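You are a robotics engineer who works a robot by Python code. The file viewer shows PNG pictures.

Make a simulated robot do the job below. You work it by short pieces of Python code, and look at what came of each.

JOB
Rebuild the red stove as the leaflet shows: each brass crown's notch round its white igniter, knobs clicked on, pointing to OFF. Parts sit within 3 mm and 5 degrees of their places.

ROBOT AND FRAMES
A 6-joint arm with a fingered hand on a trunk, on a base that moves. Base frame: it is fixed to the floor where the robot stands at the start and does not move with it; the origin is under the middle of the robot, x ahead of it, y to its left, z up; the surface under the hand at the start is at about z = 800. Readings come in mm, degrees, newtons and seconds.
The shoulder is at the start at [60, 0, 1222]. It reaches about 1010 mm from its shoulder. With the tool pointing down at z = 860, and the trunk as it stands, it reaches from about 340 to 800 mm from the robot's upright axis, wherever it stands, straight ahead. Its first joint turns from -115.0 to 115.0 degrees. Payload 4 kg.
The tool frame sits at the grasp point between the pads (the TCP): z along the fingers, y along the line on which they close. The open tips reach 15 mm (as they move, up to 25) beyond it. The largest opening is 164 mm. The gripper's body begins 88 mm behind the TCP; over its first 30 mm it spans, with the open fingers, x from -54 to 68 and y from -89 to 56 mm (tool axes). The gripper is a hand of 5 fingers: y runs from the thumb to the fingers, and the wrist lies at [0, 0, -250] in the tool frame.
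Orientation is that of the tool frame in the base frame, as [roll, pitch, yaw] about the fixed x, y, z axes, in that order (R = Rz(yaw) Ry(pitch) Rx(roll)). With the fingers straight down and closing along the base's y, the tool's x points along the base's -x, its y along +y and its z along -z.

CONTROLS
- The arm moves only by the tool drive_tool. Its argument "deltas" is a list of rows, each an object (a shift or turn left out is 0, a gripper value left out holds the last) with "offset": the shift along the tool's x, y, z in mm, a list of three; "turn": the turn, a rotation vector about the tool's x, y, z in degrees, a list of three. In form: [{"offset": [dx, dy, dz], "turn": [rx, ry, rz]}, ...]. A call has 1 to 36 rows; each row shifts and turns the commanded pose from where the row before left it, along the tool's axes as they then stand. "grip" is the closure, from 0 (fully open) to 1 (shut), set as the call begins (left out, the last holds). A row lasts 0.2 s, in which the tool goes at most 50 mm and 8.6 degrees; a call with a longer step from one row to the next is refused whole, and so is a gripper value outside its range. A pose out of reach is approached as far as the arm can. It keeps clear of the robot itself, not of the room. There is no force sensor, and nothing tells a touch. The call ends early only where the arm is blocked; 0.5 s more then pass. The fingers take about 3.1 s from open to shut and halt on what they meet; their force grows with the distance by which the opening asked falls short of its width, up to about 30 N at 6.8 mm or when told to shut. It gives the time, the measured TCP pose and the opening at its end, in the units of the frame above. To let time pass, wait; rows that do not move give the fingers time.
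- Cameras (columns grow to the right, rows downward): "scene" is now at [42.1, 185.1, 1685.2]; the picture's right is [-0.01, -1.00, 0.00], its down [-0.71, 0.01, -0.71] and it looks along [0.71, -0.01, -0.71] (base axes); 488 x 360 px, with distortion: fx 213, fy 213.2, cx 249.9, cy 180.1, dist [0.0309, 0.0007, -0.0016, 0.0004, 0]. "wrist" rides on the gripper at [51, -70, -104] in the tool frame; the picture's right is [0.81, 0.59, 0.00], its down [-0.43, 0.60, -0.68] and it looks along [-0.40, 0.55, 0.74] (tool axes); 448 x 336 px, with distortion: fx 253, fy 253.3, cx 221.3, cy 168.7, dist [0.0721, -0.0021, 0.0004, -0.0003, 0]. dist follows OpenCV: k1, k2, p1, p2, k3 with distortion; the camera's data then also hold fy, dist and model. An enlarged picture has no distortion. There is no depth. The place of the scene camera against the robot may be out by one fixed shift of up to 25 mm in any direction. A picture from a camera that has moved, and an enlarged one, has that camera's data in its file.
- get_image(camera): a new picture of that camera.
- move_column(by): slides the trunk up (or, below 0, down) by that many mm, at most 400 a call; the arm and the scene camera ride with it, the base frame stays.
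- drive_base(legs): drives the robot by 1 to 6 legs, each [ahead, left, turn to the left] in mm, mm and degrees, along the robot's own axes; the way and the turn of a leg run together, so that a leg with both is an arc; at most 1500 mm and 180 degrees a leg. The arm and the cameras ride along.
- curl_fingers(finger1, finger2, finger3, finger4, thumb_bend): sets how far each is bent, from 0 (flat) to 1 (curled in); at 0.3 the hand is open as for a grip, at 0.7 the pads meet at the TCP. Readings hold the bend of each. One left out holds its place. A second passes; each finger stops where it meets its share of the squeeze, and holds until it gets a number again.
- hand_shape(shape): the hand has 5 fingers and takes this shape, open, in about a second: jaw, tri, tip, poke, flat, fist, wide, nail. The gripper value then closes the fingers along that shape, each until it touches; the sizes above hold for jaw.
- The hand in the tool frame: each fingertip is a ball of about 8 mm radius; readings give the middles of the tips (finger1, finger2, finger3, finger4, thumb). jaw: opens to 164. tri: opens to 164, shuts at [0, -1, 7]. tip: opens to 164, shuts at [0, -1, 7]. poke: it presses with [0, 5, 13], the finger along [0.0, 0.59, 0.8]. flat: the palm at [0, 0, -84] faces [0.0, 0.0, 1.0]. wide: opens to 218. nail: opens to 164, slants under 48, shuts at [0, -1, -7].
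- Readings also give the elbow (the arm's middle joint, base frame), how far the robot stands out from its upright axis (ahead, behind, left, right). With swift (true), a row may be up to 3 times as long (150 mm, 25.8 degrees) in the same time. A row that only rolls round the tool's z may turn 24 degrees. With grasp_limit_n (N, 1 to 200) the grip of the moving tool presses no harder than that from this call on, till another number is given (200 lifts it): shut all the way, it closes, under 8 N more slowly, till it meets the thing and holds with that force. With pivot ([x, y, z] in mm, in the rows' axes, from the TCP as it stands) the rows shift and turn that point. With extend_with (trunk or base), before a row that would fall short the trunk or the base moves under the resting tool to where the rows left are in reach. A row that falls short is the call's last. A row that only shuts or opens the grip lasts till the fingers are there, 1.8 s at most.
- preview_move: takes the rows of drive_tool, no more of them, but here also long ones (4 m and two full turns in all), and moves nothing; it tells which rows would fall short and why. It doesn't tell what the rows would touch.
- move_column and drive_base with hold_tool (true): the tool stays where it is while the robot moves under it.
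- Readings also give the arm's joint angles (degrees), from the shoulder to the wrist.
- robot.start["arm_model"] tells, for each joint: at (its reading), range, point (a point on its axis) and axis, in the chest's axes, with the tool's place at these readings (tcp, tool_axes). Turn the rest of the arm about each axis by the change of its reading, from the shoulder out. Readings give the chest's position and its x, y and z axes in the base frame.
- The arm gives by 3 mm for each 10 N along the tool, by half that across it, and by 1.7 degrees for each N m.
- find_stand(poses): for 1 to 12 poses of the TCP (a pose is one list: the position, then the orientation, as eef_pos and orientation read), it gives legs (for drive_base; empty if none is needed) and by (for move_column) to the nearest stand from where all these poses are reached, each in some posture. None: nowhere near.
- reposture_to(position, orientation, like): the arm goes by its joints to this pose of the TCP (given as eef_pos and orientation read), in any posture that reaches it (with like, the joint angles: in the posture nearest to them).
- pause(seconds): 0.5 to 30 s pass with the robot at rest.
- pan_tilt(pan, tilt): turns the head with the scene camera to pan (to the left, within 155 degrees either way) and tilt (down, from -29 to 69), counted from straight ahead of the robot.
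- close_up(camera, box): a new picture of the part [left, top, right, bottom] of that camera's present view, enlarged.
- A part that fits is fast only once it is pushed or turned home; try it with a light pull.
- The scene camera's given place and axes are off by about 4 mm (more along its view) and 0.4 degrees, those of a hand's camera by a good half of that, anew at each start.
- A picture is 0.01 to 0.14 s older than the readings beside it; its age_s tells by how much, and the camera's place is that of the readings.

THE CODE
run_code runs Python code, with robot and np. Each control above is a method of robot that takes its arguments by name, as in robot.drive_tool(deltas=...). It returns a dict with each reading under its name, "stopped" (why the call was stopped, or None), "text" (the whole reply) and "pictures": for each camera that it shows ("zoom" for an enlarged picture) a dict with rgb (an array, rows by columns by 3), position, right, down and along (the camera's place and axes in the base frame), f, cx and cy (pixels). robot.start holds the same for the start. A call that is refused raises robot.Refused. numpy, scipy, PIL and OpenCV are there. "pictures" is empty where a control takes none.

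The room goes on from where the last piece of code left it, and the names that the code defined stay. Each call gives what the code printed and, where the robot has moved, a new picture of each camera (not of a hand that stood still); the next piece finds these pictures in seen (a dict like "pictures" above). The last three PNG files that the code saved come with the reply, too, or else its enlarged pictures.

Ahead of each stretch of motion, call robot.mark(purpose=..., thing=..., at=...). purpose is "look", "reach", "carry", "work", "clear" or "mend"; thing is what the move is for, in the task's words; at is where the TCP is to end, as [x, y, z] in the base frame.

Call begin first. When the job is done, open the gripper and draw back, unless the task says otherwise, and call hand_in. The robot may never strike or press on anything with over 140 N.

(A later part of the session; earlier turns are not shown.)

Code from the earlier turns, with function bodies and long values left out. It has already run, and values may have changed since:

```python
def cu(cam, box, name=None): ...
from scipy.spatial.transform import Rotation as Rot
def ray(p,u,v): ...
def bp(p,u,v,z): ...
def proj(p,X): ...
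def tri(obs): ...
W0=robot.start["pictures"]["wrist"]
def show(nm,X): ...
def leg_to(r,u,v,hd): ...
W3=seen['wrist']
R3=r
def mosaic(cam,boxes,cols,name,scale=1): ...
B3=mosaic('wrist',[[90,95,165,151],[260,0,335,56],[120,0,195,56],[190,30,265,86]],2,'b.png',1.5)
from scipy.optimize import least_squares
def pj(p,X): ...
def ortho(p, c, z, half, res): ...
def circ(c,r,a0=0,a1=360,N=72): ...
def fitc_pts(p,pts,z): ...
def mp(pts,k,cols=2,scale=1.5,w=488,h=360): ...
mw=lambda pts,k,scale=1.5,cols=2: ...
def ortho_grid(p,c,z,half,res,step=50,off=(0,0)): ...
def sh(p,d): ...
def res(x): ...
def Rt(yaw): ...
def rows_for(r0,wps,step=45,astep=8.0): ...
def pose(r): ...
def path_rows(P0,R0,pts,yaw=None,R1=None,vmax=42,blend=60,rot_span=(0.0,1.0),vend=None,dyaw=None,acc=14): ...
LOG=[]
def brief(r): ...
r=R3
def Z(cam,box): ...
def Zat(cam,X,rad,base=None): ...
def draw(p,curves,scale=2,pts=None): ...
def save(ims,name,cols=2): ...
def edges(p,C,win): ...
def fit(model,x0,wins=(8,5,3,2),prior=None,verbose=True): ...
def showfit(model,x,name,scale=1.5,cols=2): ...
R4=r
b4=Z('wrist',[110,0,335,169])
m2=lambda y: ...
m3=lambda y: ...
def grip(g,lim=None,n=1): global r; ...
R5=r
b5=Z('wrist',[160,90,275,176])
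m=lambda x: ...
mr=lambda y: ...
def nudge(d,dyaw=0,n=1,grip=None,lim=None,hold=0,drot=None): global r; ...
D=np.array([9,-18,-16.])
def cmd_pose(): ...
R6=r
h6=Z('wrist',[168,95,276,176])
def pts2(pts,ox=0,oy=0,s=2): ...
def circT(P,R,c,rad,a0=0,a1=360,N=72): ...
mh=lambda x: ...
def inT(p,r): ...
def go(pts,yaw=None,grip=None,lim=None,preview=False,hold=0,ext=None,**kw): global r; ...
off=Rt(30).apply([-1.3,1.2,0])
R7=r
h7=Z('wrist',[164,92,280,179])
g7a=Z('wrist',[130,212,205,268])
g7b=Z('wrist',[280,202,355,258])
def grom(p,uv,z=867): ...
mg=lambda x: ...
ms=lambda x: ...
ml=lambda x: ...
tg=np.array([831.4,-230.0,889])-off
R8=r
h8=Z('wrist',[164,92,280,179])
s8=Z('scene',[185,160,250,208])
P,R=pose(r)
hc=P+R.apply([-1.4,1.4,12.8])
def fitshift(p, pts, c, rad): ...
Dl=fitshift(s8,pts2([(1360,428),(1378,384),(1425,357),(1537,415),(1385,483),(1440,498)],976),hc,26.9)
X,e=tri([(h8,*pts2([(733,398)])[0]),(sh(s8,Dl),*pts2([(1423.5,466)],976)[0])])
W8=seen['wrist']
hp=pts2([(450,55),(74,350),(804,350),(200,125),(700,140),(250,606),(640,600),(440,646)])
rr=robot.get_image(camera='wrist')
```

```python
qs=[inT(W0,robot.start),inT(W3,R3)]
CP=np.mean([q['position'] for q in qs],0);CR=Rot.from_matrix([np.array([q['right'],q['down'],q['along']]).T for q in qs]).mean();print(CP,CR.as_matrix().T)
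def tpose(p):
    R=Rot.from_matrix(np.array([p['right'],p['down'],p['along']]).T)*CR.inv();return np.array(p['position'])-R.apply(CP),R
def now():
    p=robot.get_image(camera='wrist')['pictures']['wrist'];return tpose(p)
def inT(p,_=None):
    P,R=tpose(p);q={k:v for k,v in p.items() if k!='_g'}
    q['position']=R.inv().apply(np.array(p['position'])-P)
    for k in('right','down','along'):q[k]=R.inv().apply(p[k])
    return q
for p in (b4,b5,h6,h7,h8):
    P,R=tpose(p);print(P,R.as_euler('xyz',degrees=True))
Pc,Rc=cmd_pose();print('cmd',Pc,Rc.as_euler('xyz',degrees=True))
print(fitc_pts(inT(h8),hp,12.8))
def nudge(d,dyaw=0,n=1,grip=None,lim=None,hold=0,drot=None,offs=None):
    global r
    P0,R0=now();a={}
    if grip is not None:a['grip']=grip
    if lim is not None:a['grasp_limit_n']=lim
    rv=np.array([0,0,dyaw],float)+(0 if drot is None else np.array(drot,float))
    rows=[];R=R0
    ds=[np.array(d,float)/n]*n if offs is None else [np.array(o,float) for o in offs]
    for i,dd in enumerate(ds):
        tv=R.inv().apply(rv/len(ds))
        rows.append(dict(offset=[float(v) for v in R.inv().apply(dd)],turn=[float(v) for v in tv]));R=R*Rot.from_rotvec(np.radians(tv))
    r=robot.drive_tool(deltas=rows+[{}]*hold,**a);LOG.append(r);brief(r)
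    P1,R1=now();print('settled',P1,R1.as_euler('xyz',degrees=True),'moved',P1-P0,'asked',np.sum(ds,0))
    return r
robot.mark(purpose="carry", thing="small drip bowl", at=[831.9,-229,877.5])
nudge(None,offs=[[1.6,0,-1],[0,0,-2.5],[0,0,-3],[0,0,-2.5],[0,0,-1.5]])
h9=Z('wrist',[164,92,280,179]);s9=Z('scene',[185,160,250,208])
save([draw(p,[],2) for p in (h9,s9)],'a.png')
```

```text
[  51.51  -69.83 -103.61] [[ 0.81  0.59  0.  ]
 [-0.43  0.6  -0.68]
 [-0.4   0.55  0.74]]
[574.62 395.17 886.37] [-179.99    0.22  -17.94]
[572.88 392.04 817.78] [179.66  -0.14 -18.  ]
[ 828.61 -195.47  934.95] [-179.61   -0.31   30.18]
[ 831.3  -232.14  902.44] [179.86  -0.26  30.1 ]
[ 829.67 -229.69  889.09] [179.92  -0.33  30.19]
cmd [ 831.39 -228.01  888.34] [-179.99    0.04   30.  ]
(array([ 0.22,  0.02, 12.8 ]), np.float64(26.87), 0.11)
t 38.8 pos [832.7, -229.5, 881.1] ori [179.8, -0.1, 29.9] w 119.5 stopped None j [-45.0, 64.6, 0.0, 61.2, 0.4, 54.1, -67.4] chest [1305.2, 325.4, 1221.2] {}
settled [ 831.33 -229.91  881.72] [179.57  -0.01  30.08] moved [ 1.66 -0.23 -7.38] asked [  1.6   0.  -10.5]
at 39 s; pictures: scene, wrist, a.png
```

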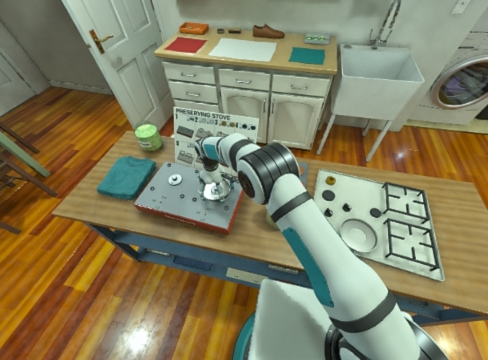

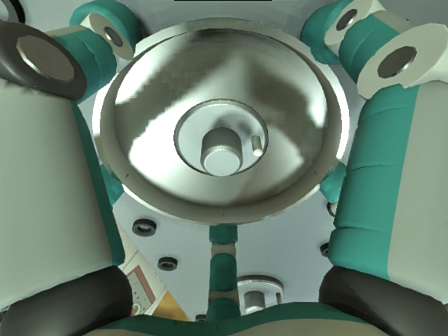

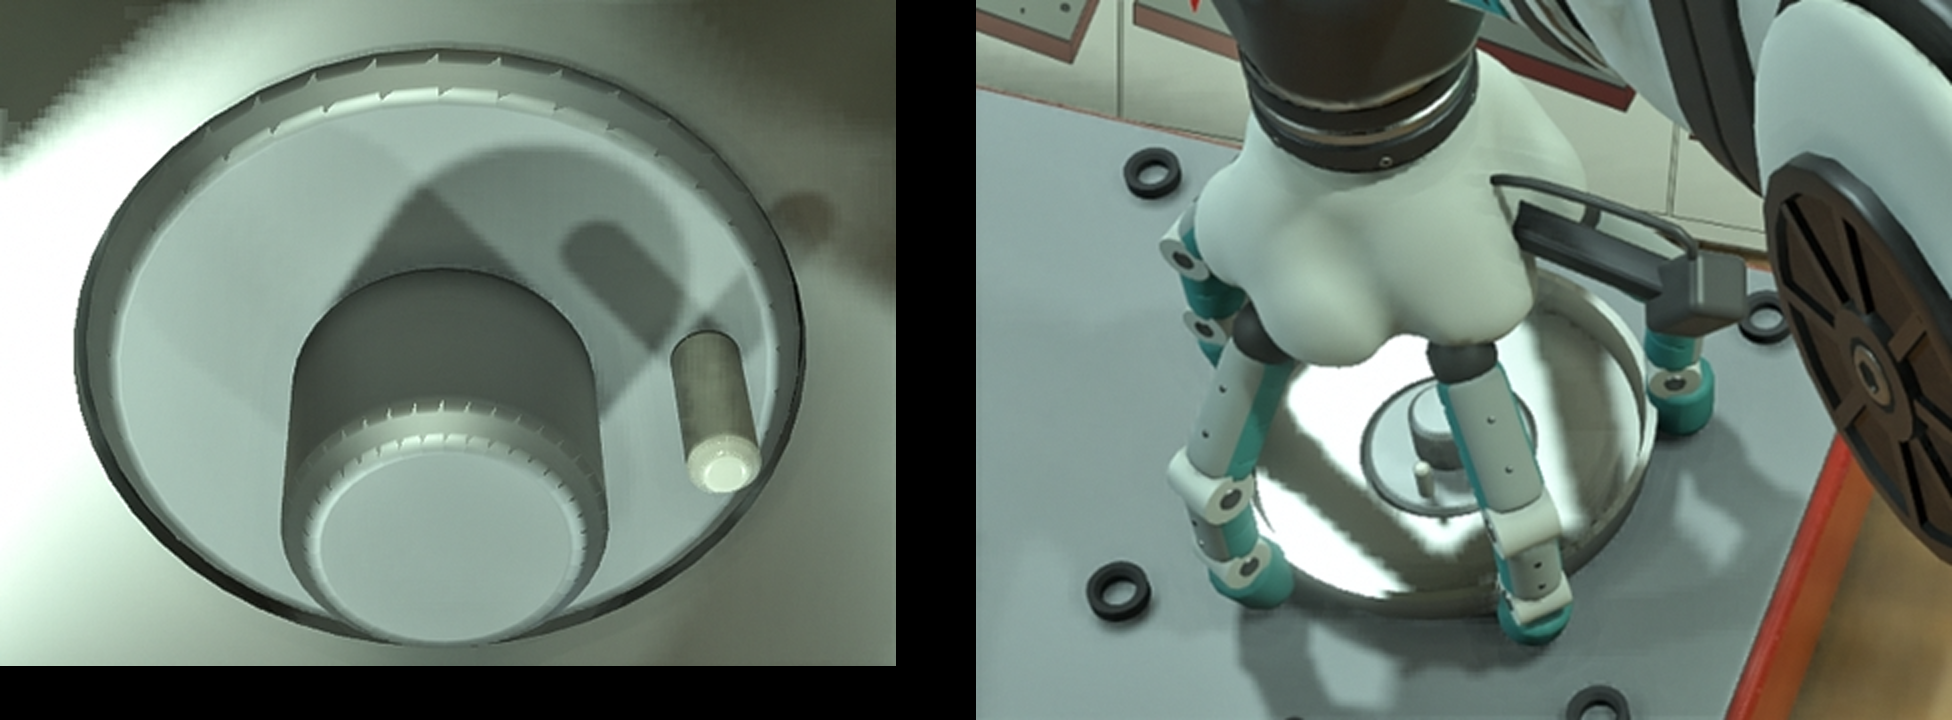

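```python
def rad_at(p,pts,c,z): return [round(float(np.linalg.norm(bp(p,u,v,z)[:2]-c[:2])),2) for u,v in pts]
z0=862.3
a=fitc_pts(h6,pts2([(252,280),(330,155),(510,86),(690,150),(765,265)]),z0);print('bottom',a)
for z in (864,865,866,867): print(z,'chamfer low',fitc_pts(h6,pts2([(249,330),(425,128),(470,117),(513,112),(558,115),(601,124),(774,335)]),z))
for z in (866,867,868,869): print(z,'top flat',fitc_pts(h6,pts2([(273,350),(510,152),(752,350),(510,545)]),z))
for z in (867,868,869): print(z,'spig',fitc_pts(h6,pts2([(401,345),(440,290),(510,266),(580,286),(622,340)]),z))
print('--- now')
for z in (864,865,866,867): print(z,'chamfer low',fitc_pts(h9,pts2([(260,96),(316,75),(376,59),(437,55),(502,58),(561,70),(86,340)]),z))
for z in (866,867,868,869): print(z,'top flat',fitc_pts(h9,pts2([(119,355),(440,104),(766,355),(230,167),(660,162)]),z))
for z in (867,868,869): print(z,'spig',fitc_pts(h9,pts2([(295,375),(345,300),(443,267),(540,298),(592,370)]),z))
for z in (864,866,868,870): print(z,'hole',fitc_pts(h9,pts2([(440,48),(74,350),(805,350),(200,125),(700,135),(250,606),(640,600)]),z))
za=Z('wrist',[186,84,261,140]);zb=Z('wrist',[160,125,235,181])
save([draw(p,[],2) for p in (za,zb)],'a.png')
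```

```text
bottom (array([ 832.17, -230.89,  862.3 ]), np.float64(26.17), 0.19)
864 chamfer low (array([ 832.25, -232.87,  864.  ]), np.float64(26.57), 0.07)
865 chamfer low (array([ 832.29, -232.17,  865.  ]), np.float64(26.41), 0.07)
866 chamfer low (array([ 832.32, -231.47,  866.  ]), np.float64(26.26), 0.07)
867 chamfer low (array([ 832.35, -230.77,  867.  ]), np.float64(26.11), 0.07)
866 top flat (array([ 832.25, -233.29,  866.  ]), np.float64(24.08), 0.03)
867 top flat (array([ 832.28, -232.58,  867.  ]), np.float64(23.94), 0.03)
868 top flat (array([ 832.31, -231.87,  868.  ]), np.float64(23.8), 0.03)
869 top flat (array([ 832.35, -231.16,  869.  ]), np.float64(23.66), 0.03)
867 spig (array([ 832.22, -232.43,  867.  ]), np.float64(11.24), 0.07)
868 spig (array([ 832.25, -231.72,  868.  ]), np.float64(11.17), 0.07)
869 spig (array([ 832.28, -231.01,  869.  ]), np.float64(11.11), 0.07)
--- now
864 chamfer low (array([ 831.66, -232.99,  864.  ]), np.float64(27.37), 0.04)
865 chamfer low (array([ 831.73, -232.25,  865.  ]), np.float64(27.15), 0.04)
866 chamfer low (array([ 831.81, -231.5 ,  866.  ]), np.float64(26.92), 0.04)
867 chamfer low (array([ 831.88, -230.76,  867.  ]), np.float64(26.69), 0.04)
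866 top flat (array([ 831.67, -232.49,  866.  ]), np.float64(24.49), 0.18)
867 top flat (array([ 831.75, -231.74,  867.  ]), np.float64(24.29), 0.18)
868 top flat (array([ 831.82, -230.98,  868.  ]), np.float64(24.08), 0.18)
869 top flat (array([ 831.9 , -230.23,  869.  ]), np.float64(23.87), 0.17)
867 spig (array([ 831.71, -232.01,  867.  ]), np.float64(11.27), 0.09)
868 spig (array([ 831.78, -231.25,  868.  ]), np.float64(11.18), 0.09)
869 spig (array([ 831.86, -230.49,  869.  ]), np.float64(11.08), 0.08)
864 hole (array([ 831.3 , -233.52,  864.  ]), np.float64(28.2), 0.16)
866 hole (array([ 831.46, -232.02,  866.  ]), np.float64(27.73), 0.16)
868 hole (array([ 831.61, -230.52,  868.  ]), np.float64(27.27), 0.16)
870 hole (array([ 831.76, -229.02,  870.  ]), np.float64(26.8), 0.15)
at 39 s; pictures: a.png
```

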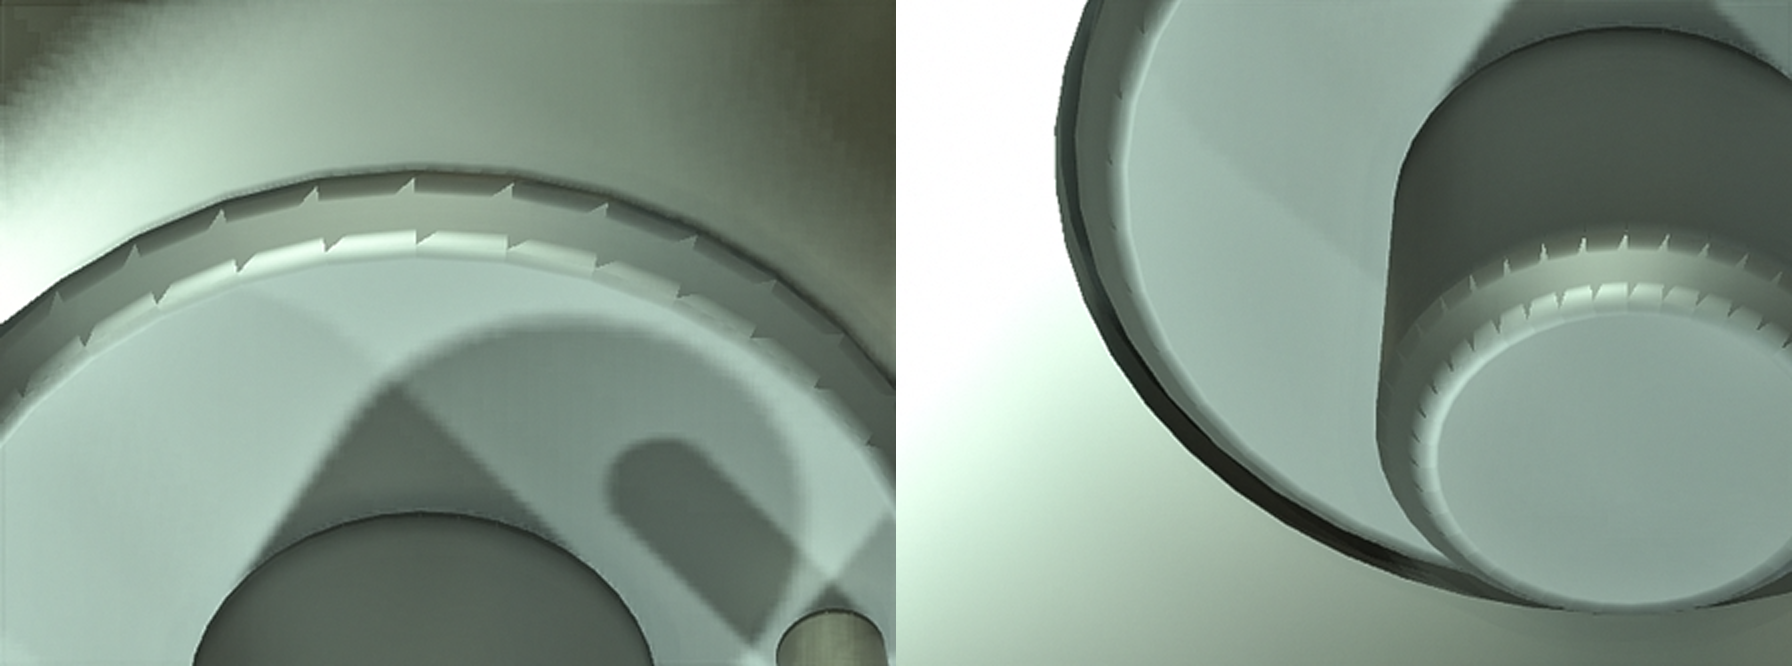

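```python
robot.mark(purpose="clear", thing="small drip bowl", at=[831,-229,915])
nudge(None,offs=[[0,0,2],[0,0,1],[0,0,0],[0,0,4],[0,0,12],[0,0,16]],grip=0.07)
h10=Z('wrist',[160,50,290,147]);s10=Z('scene',[185,160,250,208])
save([draw(p,[],2) for p in (h10,s10)],'a.png')
```

```text
t 40.4 pos [832.7, -226.9, 913.2] ori [-179.9, -0.2, 30.1] w 152.1 stopped None j [-45.1, 61.1, 0.0, 62.8, 0.1, 56.3, -67.2] chest [1304.9, 326.1, 1221.8] {}
settled [ 832.02 -229.83  912.73] [179.87  -0.25  30.13] moved [ 0.69  0.08 31.02] asked [ 0.  0. 35.]
at 40 s; pictures: scene, wrist, a.png
```

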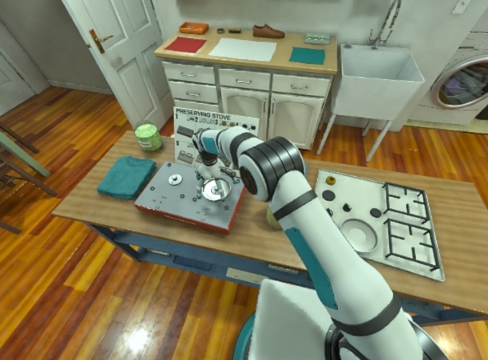

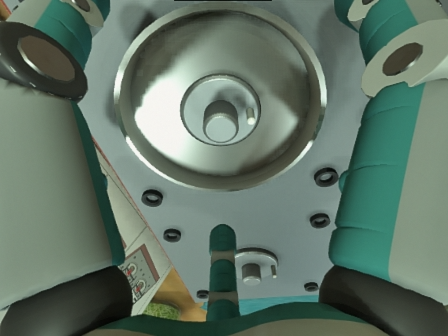

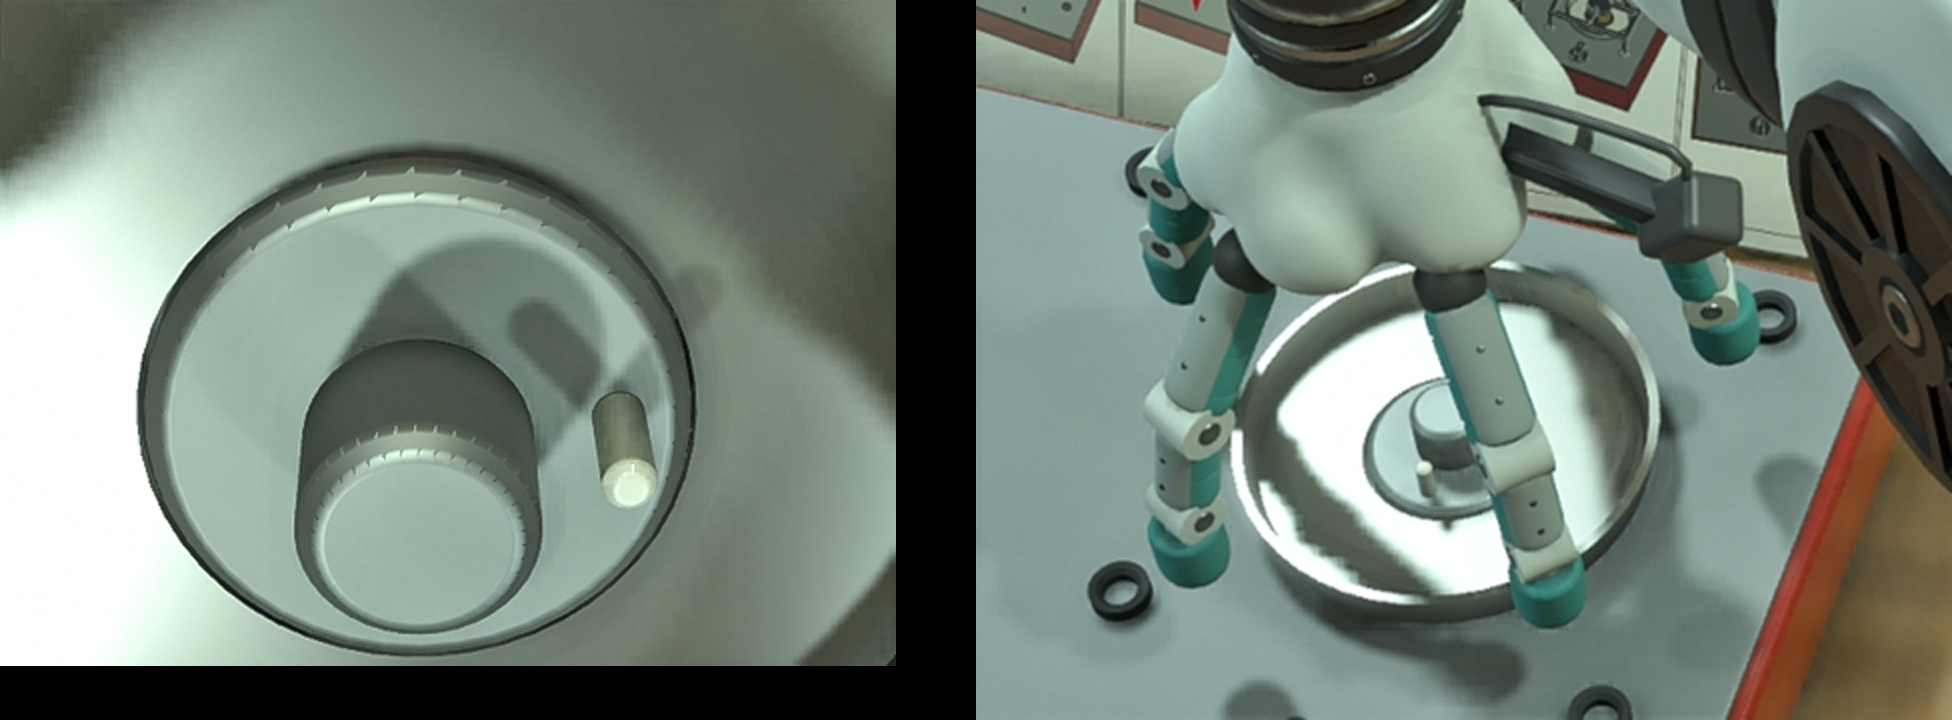

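```python
W10=seen['wrist'];r10=Z('wrist',[95,0,350,191])
def circ3(c,rad,rx,ry,a0=0,a1=360,N=72): return Rot.from_euler('xy',[rx,ry],degrees=True).apply(circ([0,0,0],rad,a0,a1,N))+np.array(c)
m=lambda x:[(r10,circ3(x[:3],64.07,0,0))]
x=fit(m,[831.5,-230,878],wins=(8,4,2))
m2=lambda x:[(r10,circ3(x[:3],64.07,x[3],x[4]))]
x2=fit(m2,[*x,0,0],wins=(3,2))
for z in (864,866,868): print(z,'hole',fitc_pts(h10,pts2([(415,151),(137,410),(697,400),(420,657),(230,205),(600,205)]),z))
for z in (868,869,870): print(z,'spig',fitc_pts(h10,pts2([(302,428),(345,362),(417,338),(490,362),(533,425)]),z))
mm=lambda x:[(b4,circ3(x[:3],64.07,0,0))]
fit(mm,[571.3,393,816],wins=(4,2))
showfit(m2,x2,'a.png',2)
G10=[Z('wrist',b) for b in ([120,180,195,250],[290,160,365,235],[215,235,290,300])]
```

```text
fit [831.75, -231.01, 874.8] n 53 inl 33 med 0.52
fit [831.87, -230.66, 876.84, 1.69, 0.08] n 57 inl 43 med 0.3
864 hole (array([ 831.88, -231.54,  864.  ]), np.float64(27.74), 0.33)
866 hole (array([ 832.  , -230.39,  866.  ]), np.float64(27.37), 0.33)
868 hole (array([ 832.12, -229.23,  868.  ]), np.float64(27.01), 0.33)
868 spig (array([ 832.02, -231.05,  868.  ]), np.float64(11.22), 0.06)
869 spig (array([ 832.08, -230.46,  869.  ]), np.float64(11.14), 0.06)
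870 spig (array([ 832.14, -229.87,  870.  ]), np.float64(11.07), 0.06)
fit [571.37, 392.81, 815.96] n 63 inl 61 med 0.16
at 40 s; pictures: a.png
```

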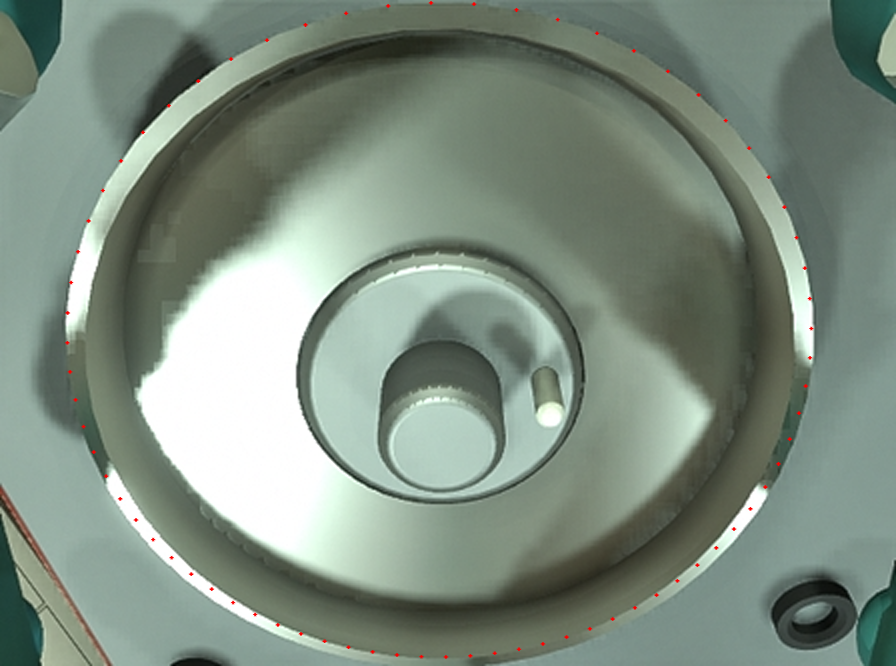

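```python
robot.mark(purpose="reach", thing="large drip bowl", at=[803,400,895])
go([[832,-200,1010],[820,-90,1090],[808,240,1090],[803,400,970],[803,400,895]],yaw=18,grip=0.03,blend=80)
b11=Z('wrist',[95,0,350,191]);s11=Z('scene',[305,195,405,269]);W11=seen.get('wrist')
save([draw(p,[],2) for p in (b11,s11)],'a.png')
```

```text
t 45.7 pos [800.7, 400.5, 894.8] ori [-179.9, -0.2, 18.2] w 158.4 stopped None j [17.9, 34.8, 0.0, 118.2, -0.3, 27.0, -117.9] chest [1304.1, 328.3, 1221.8] {}
err [-2.3  0.5 -0.2] rows 22
at 46 s; pictures: scene, wrist, a.png
```

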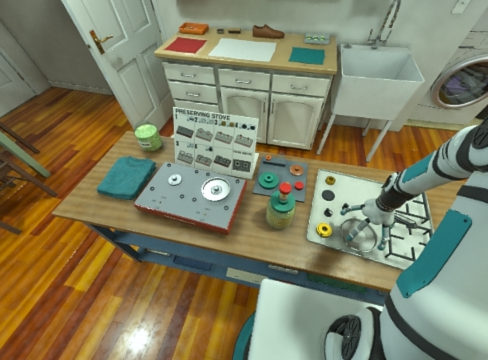

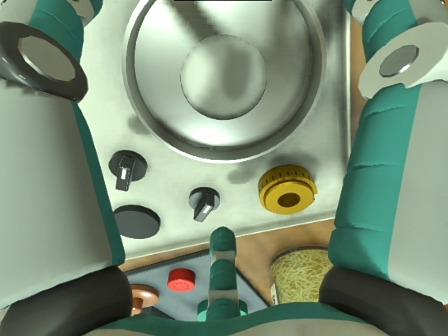

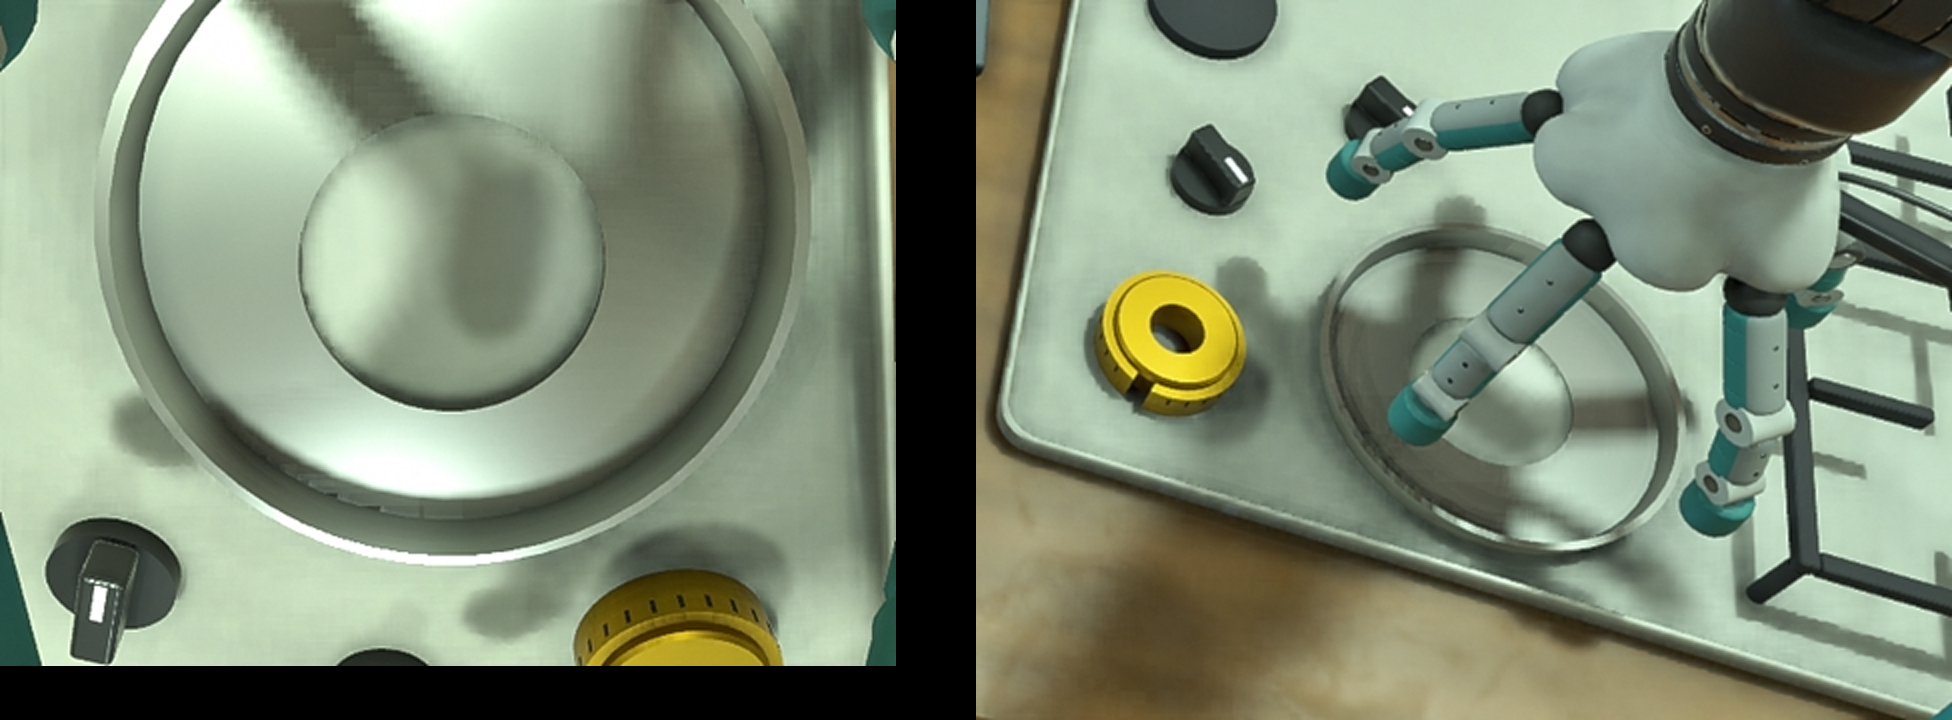

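```python
W11=seen['wrist'];S11=seen['scene']
c11=Z('wrist',[248,160,328,220]);k11a=Z('wrist',[168,175,243,231]);k11b=Z('wrist',[90,143,165,199]);cap11=Z('wrist',[100,195,175,251])
st11=[Z('scene',[135,160,215,219]),Z('scene',[180,165,260,224])]
print(fitc_pts(b11,pts2([(299,262),(450,113),(605,258),(452,411)]),803.8),fitc_pts(b11,pts2([(93,210),(810,210),(455,565),(200,455),(700,460)]),816))
m=lambda x:[(b11,circ([x[0],x[1],803.8],x[2])),(b11,circ([x[0],x[1],x[4]],x[3]))]
a=fitc_pts(b11,pts2([(299,262),(450,113),(605,258),(452,411)]),803.8)
xb=fit(m,[a[0][0],a[0][1],a[1],71.5,816],wins=(3,2))
mc=lambda x:[(p,circ(x[:3],x[3])) for p in (c11,B3[1])]
xc=fit(mc,[832,266.8,825,11.6],wins=(14,8,4,2))
for p in (c11,B3[1]): fit(lambda x:[(p,circ([x[0],x[1],825],x[2]))],[xc[0],xc[1],11.6],wins=(10,5,2))
save([draw(b11,[c for p,c in m(xb)]),draw(c11,[circ(xc[:3],xc[3])]),draw(st11[1],[]),draw(k11a,[])],'a.png')
print(now()[0],cmd_pose()[0])
```

```text
(array([803.1 , 399.38, 803.8 ]), np.float64(33.97), 0.03) (array([803.22, 399.69, 816.  ]), np.float64(73.47), 0.79)
fit [802.96, 399.46, 34.02, 70.98, 815.82] n 126 inl 126 med 0.14
fit [832.07, 267.06, 825.67, 11.6] n 144 inl 119 med 0.35
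fit [832.32, 266.21, 11.6] n 72 inl 72 med 0.02
fit [832.05, 266.85, 11.63] n 72 inl 72 med 0.01
[800.47 399.49 895.26] [802.85 400.18 894.65]
at 46 s; pictures: scene, wrist, a.png
```

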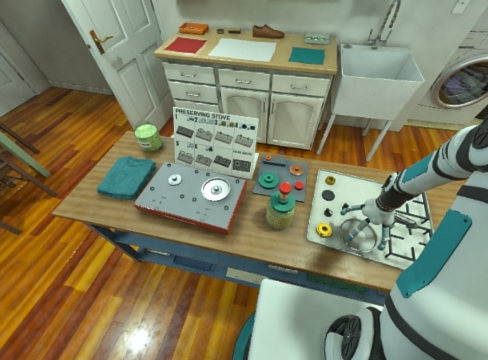

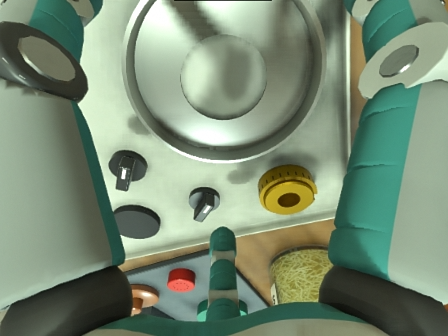

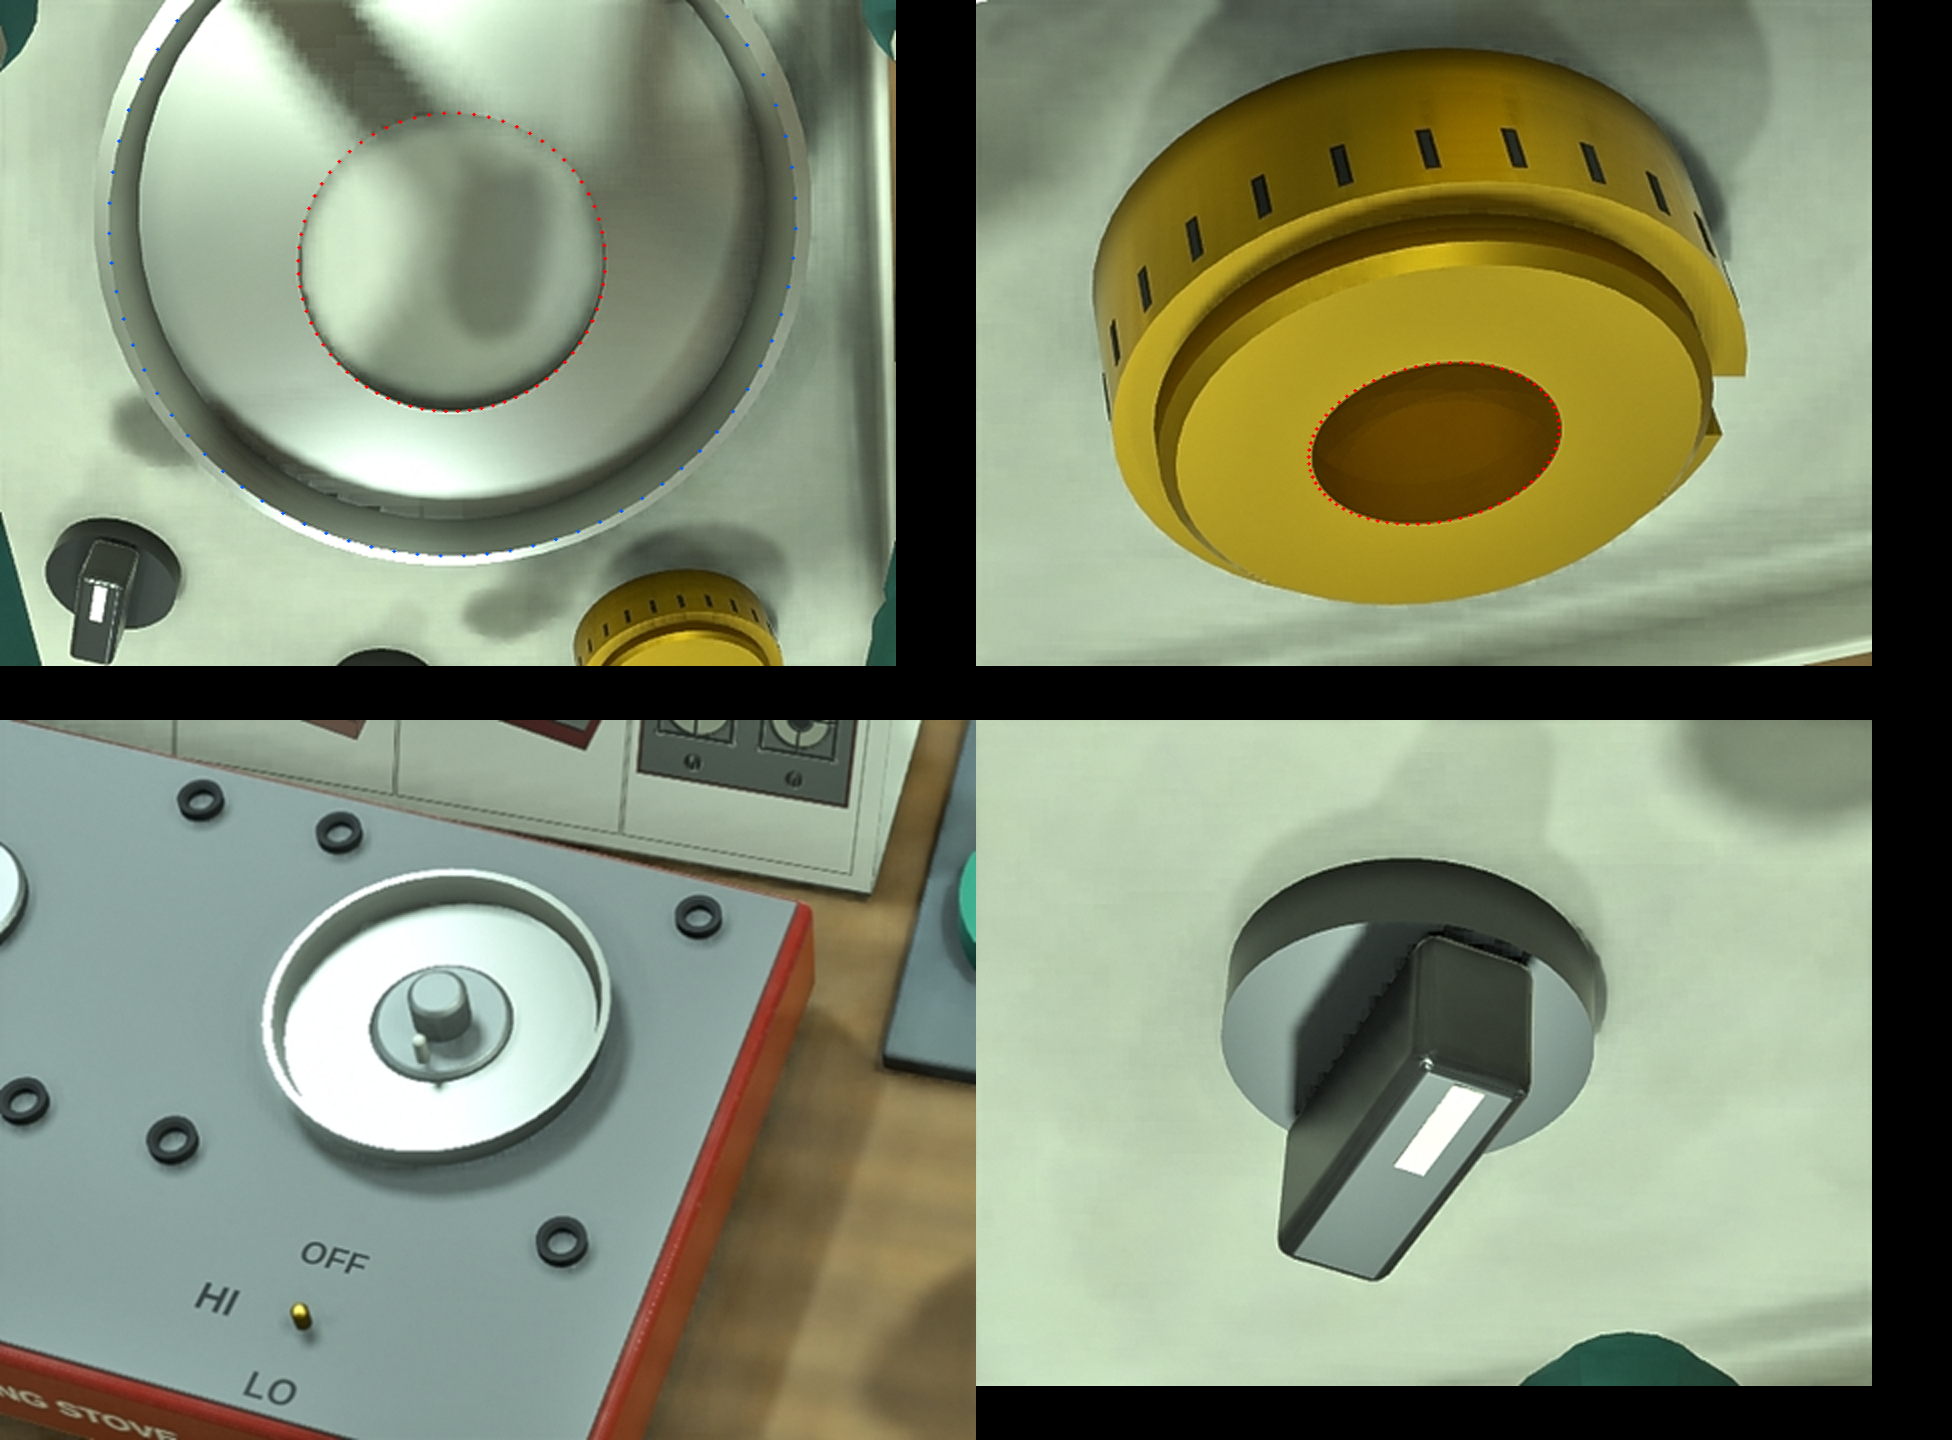

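```python
robot.mark(purpose="reach", thing="large drip bowl", at=[803,399.4,820])
go([[803.5,399.8,850],[803.5,399.8,820]],yaw=18,vmax=25,blend=20)
P,R=now();print(P)
assert np.linalg.norm(P[:2]-[803,399.4])<4 and P[2]<823
grip(0.5,lim=12)
print(now()[0])
h12=Z('wrist',[150,80,295,189]);s12=Z('scene',[315,200,405,266])
save([draw(p,[],2) for p in (h12,s12)],'a.png')
```

```text
t 47.0 pos [801.9, 400.0, 820.1] ori [-179.9, -0.2, 18.2] w 158.4 stopped None j [18.0, 45.8, 0.0, 114.9, -0.4, 19.4, -117.9] chest [1303.8, 328.4, 1221.8] {}
err [-1.6  0.2  0.1] rows 5
[801.08 398.32 820.5 ]
t 48.3 pos [803.3, 401.4, 819.6] ori [-179.9, -0.2, 18.2] w 142.7 stopped None j [18.0, 45.9, 0.0, 114.9, -0.4, 19.2, -117.9] chest [1303.9, 328.4, 1221.8] {}
[[73.5, -25.2, 7.3], [45.9, 63.1, 6.6], [-45.7, 62.8, 7.6], [-73.5, -24.3, 7.6], [-0.1, -79.1, 8.1]]
[801.48 399.52 819.21]
at 48 s; pictures: scene, wrist, a.png
```

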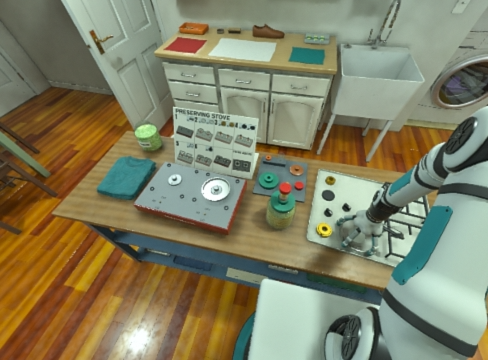

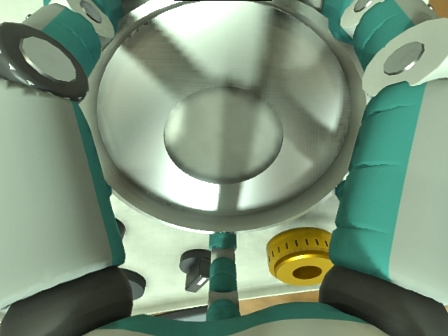

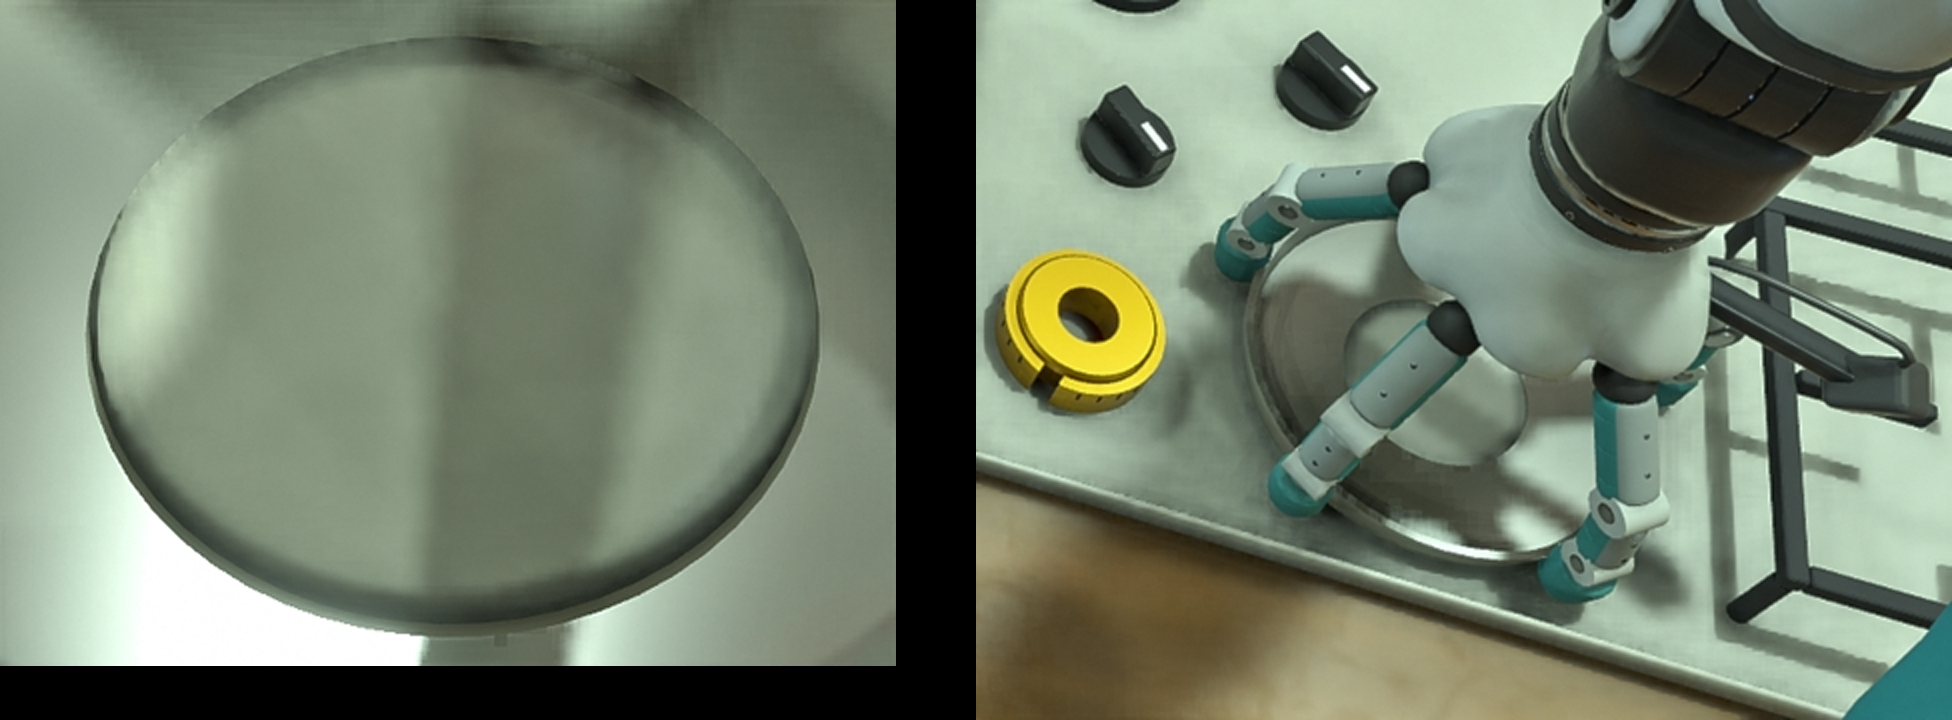

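```python
robot.mark(purpose="carry", thing="large drip bowl", at=[840,-396,938])
go([[803,400,960],[806,260,1090],[812,-110,1090]],yaw=36,blend=80,rot_span=(0.1,1))
L=leg_to(r,1334,-25,-172.0);print(L)
r=robot.drive_base(legs=[L]);brief(r);print(r['robot x, y, heading'])
go([[840,-380,1010],[840,-396,938]],yaw=42,blend=60)
h13=Z('wrist',[150,80,295,189]);s13=Z('scene',[175,150,275,224])
save([draw(p,[],2) for p in (h13,s13)],'a.png')
```

```text
t 53.2 pos [813.0, -110.1, 1087.1] ori [-179.9, -0.3, 36.1] w 141.0 stopped None j [-36.9, 34.3, 0.0, 83.0, -0.1, 62.8, -81.3] chest [1304.3, 326.5, 1221.3] {}
err [ 1.  -0.1 -2.9] rows 19
[5.2359846947118, 191.4584810249557, 0.0]
t 55.3 pos [833.7, -298.8, 1088.8] ori [-179.8, -0.3, 36.2] w 141.0 stopped None j [-36.9, 34.3, 0.0, 83.0, -0.1, 62.8, -81.3] chest [1325.1, 136.0, 1222.7] {}
[1329.0, 139.4, -171.8]
t 57.0 pos [842.8, -395.2, 936.2] ori [180.0, -0.3, 42.0] w 141.0 stopped None j [-43.0, 56.9, 0.0, 67.0, 0.1, 56.2, -81.2] chest [1324.9, 135.6, 1222.7] {}
err [ 2.8  0.8 -1.8] rows 7
at 57 s; pictures: scene, wrist, a.png
```

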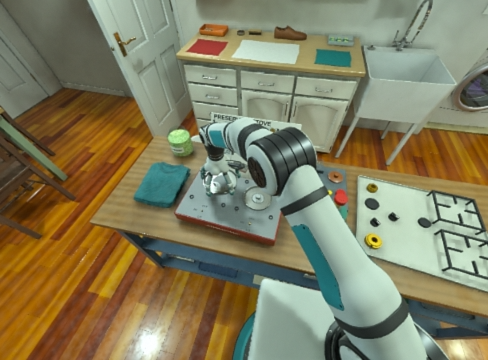

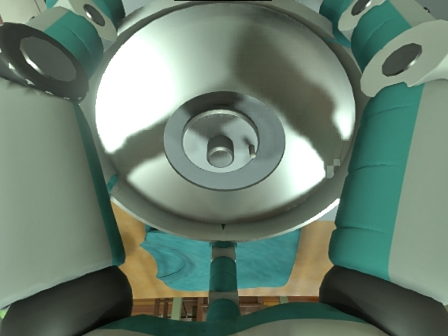

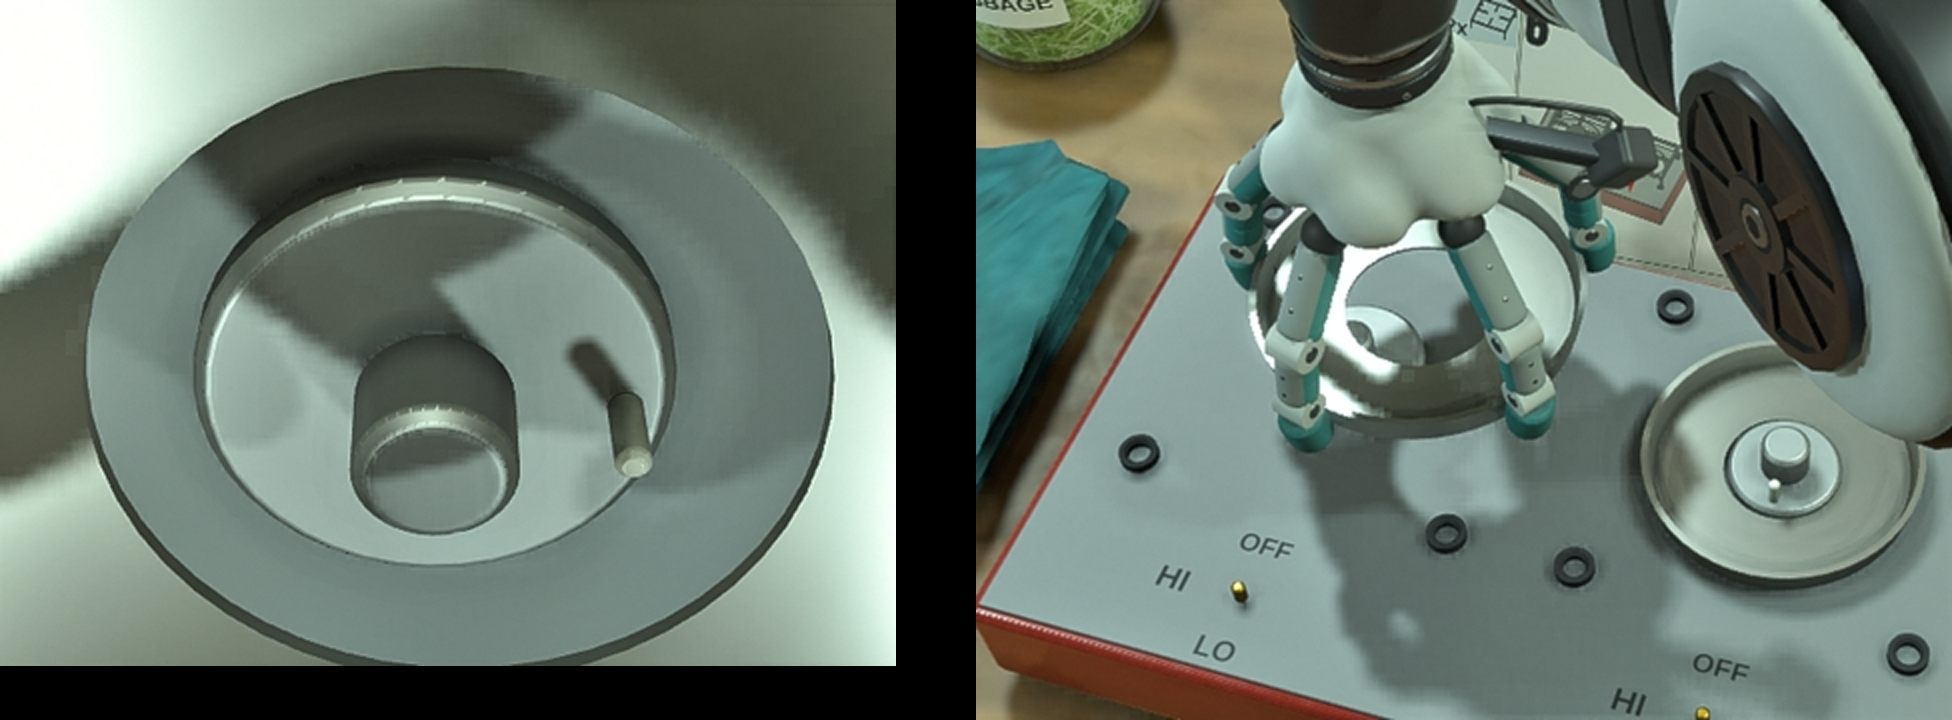

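```python
S13=seen['scene'];W13=seen['wrist']
h13b=Z('wrist',[155,86,297,192])
print('top flat',fitc_pts(h13,pts2([(214,385),(437,207),(657,385),(437,563)]),869.3))
print('spig',fitc_pts(h13,pts2([(355,395),(385,350),(435,333),(485,350),(515,392)]),869.3))
print('ign',bp(h13,*pts2([(624,406)])[0],869.3))
hp=pts2([(455,67),(86,370),(833,370),(200,145),(700,140),(250,618),(660,622)])
hT=inT(h13)
for z in (10,11,12,13): print(fitc_pts(hT,hp,z))
m=lambda x:[(inT(W13),circ(x[:3],71.0))]
WT=inT(W13);m=lambda x:[(WT,circ3(x[:3],71.0,x[3],x[4]))]
x=fit(m,[0,0,-1,0,0],wins=(4,3,2))
showfit(m,x,'a.png',2)
print(now()[0],cmd_pose()[0])
```

```text
top flat (array([ 845.52, -440.35,  869.3 ]), np.float64(30.58), 0.05)
spig (array([ 845.42, -440.09,  869.3 ]), np.float64(11.05), 0.16)
ign [ 871.6  -438.31  869.3 ]
(array([ 0.67,  2.51, 10.  ]), np.float64(34.11), 0.22)
(array([ 0.22,  3.14, 11.  ]), np.float64(34.41), 0.22)
(array([-0.23,  3.78, 12.  ]), np.float64(34.71), 0.22)
(array([-0.67,  4.42, 13.  ]), np.float64(35.01), 0.23)
fit [0.64, 0.53, -0.49, -1.65, -1.96] n 53 inl 38 med 0.44
[ 840.83 -395.89  937.67] [ 840.23 -396.13  938.11]
at 57 s; pictures: scene, wrist, a.png
```

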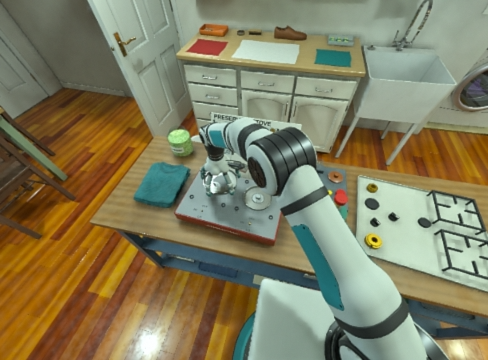

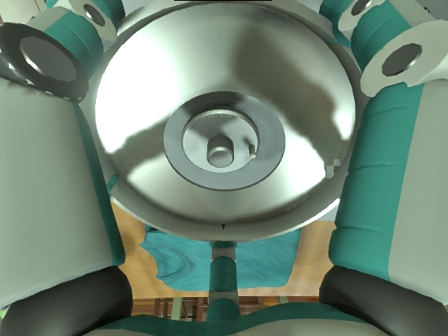

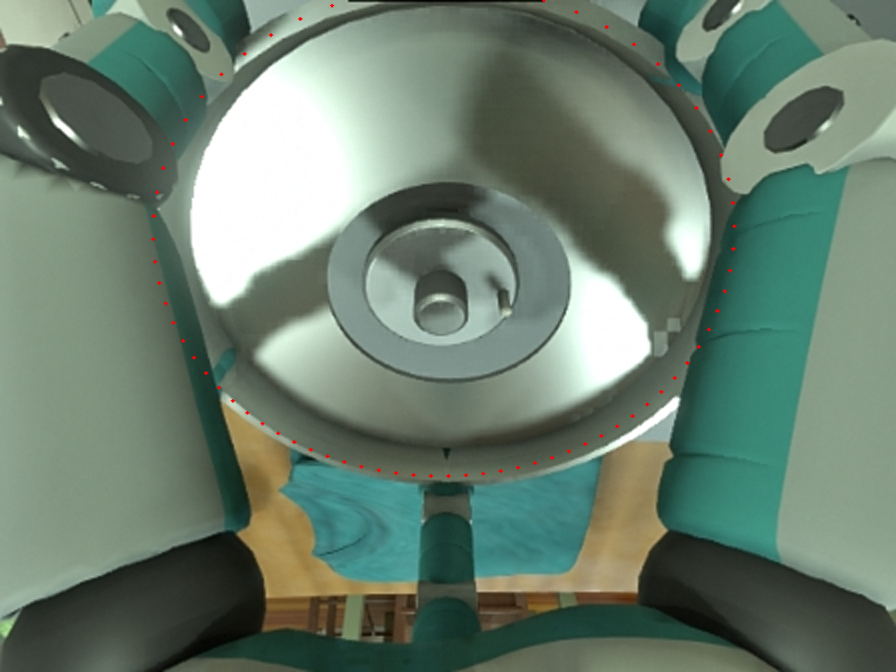

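```python
BL=np.array([845.45,-440.2]);tg=np.r_[BL,884.]-Rt(42).apply([0.8,2.3,0])
robot.mark(purpose="carry", thing="large drip bowl", at=tg.tolist())
go([tg+[0,0,36],tg],yaw=42,vmax=16,blend=14,acc=8)
h14=Z('wrist',[155,86,297,192]);s14=Z('scene',[180,160,260,219]);print(now()[0])
save([draw(p,[],2) for p in (h14,s14)],'a.png')
```

```text
t 58.7 pos [842.4, -437.3, 883.7] ori [180.0, -0.3, 41.9] w 141.0 stopped None j [-45.4, 68.7, 0.0, 52.7, 0.1, 58.7, -78.8] chest [1324.1, 134.8, 1221.9] {}
err [-0.92  1.73 -0.3 ] rows 7
[ 843.42 -438.48  883.72]
at 59 s; pictures: scene, wrist, a.png
```

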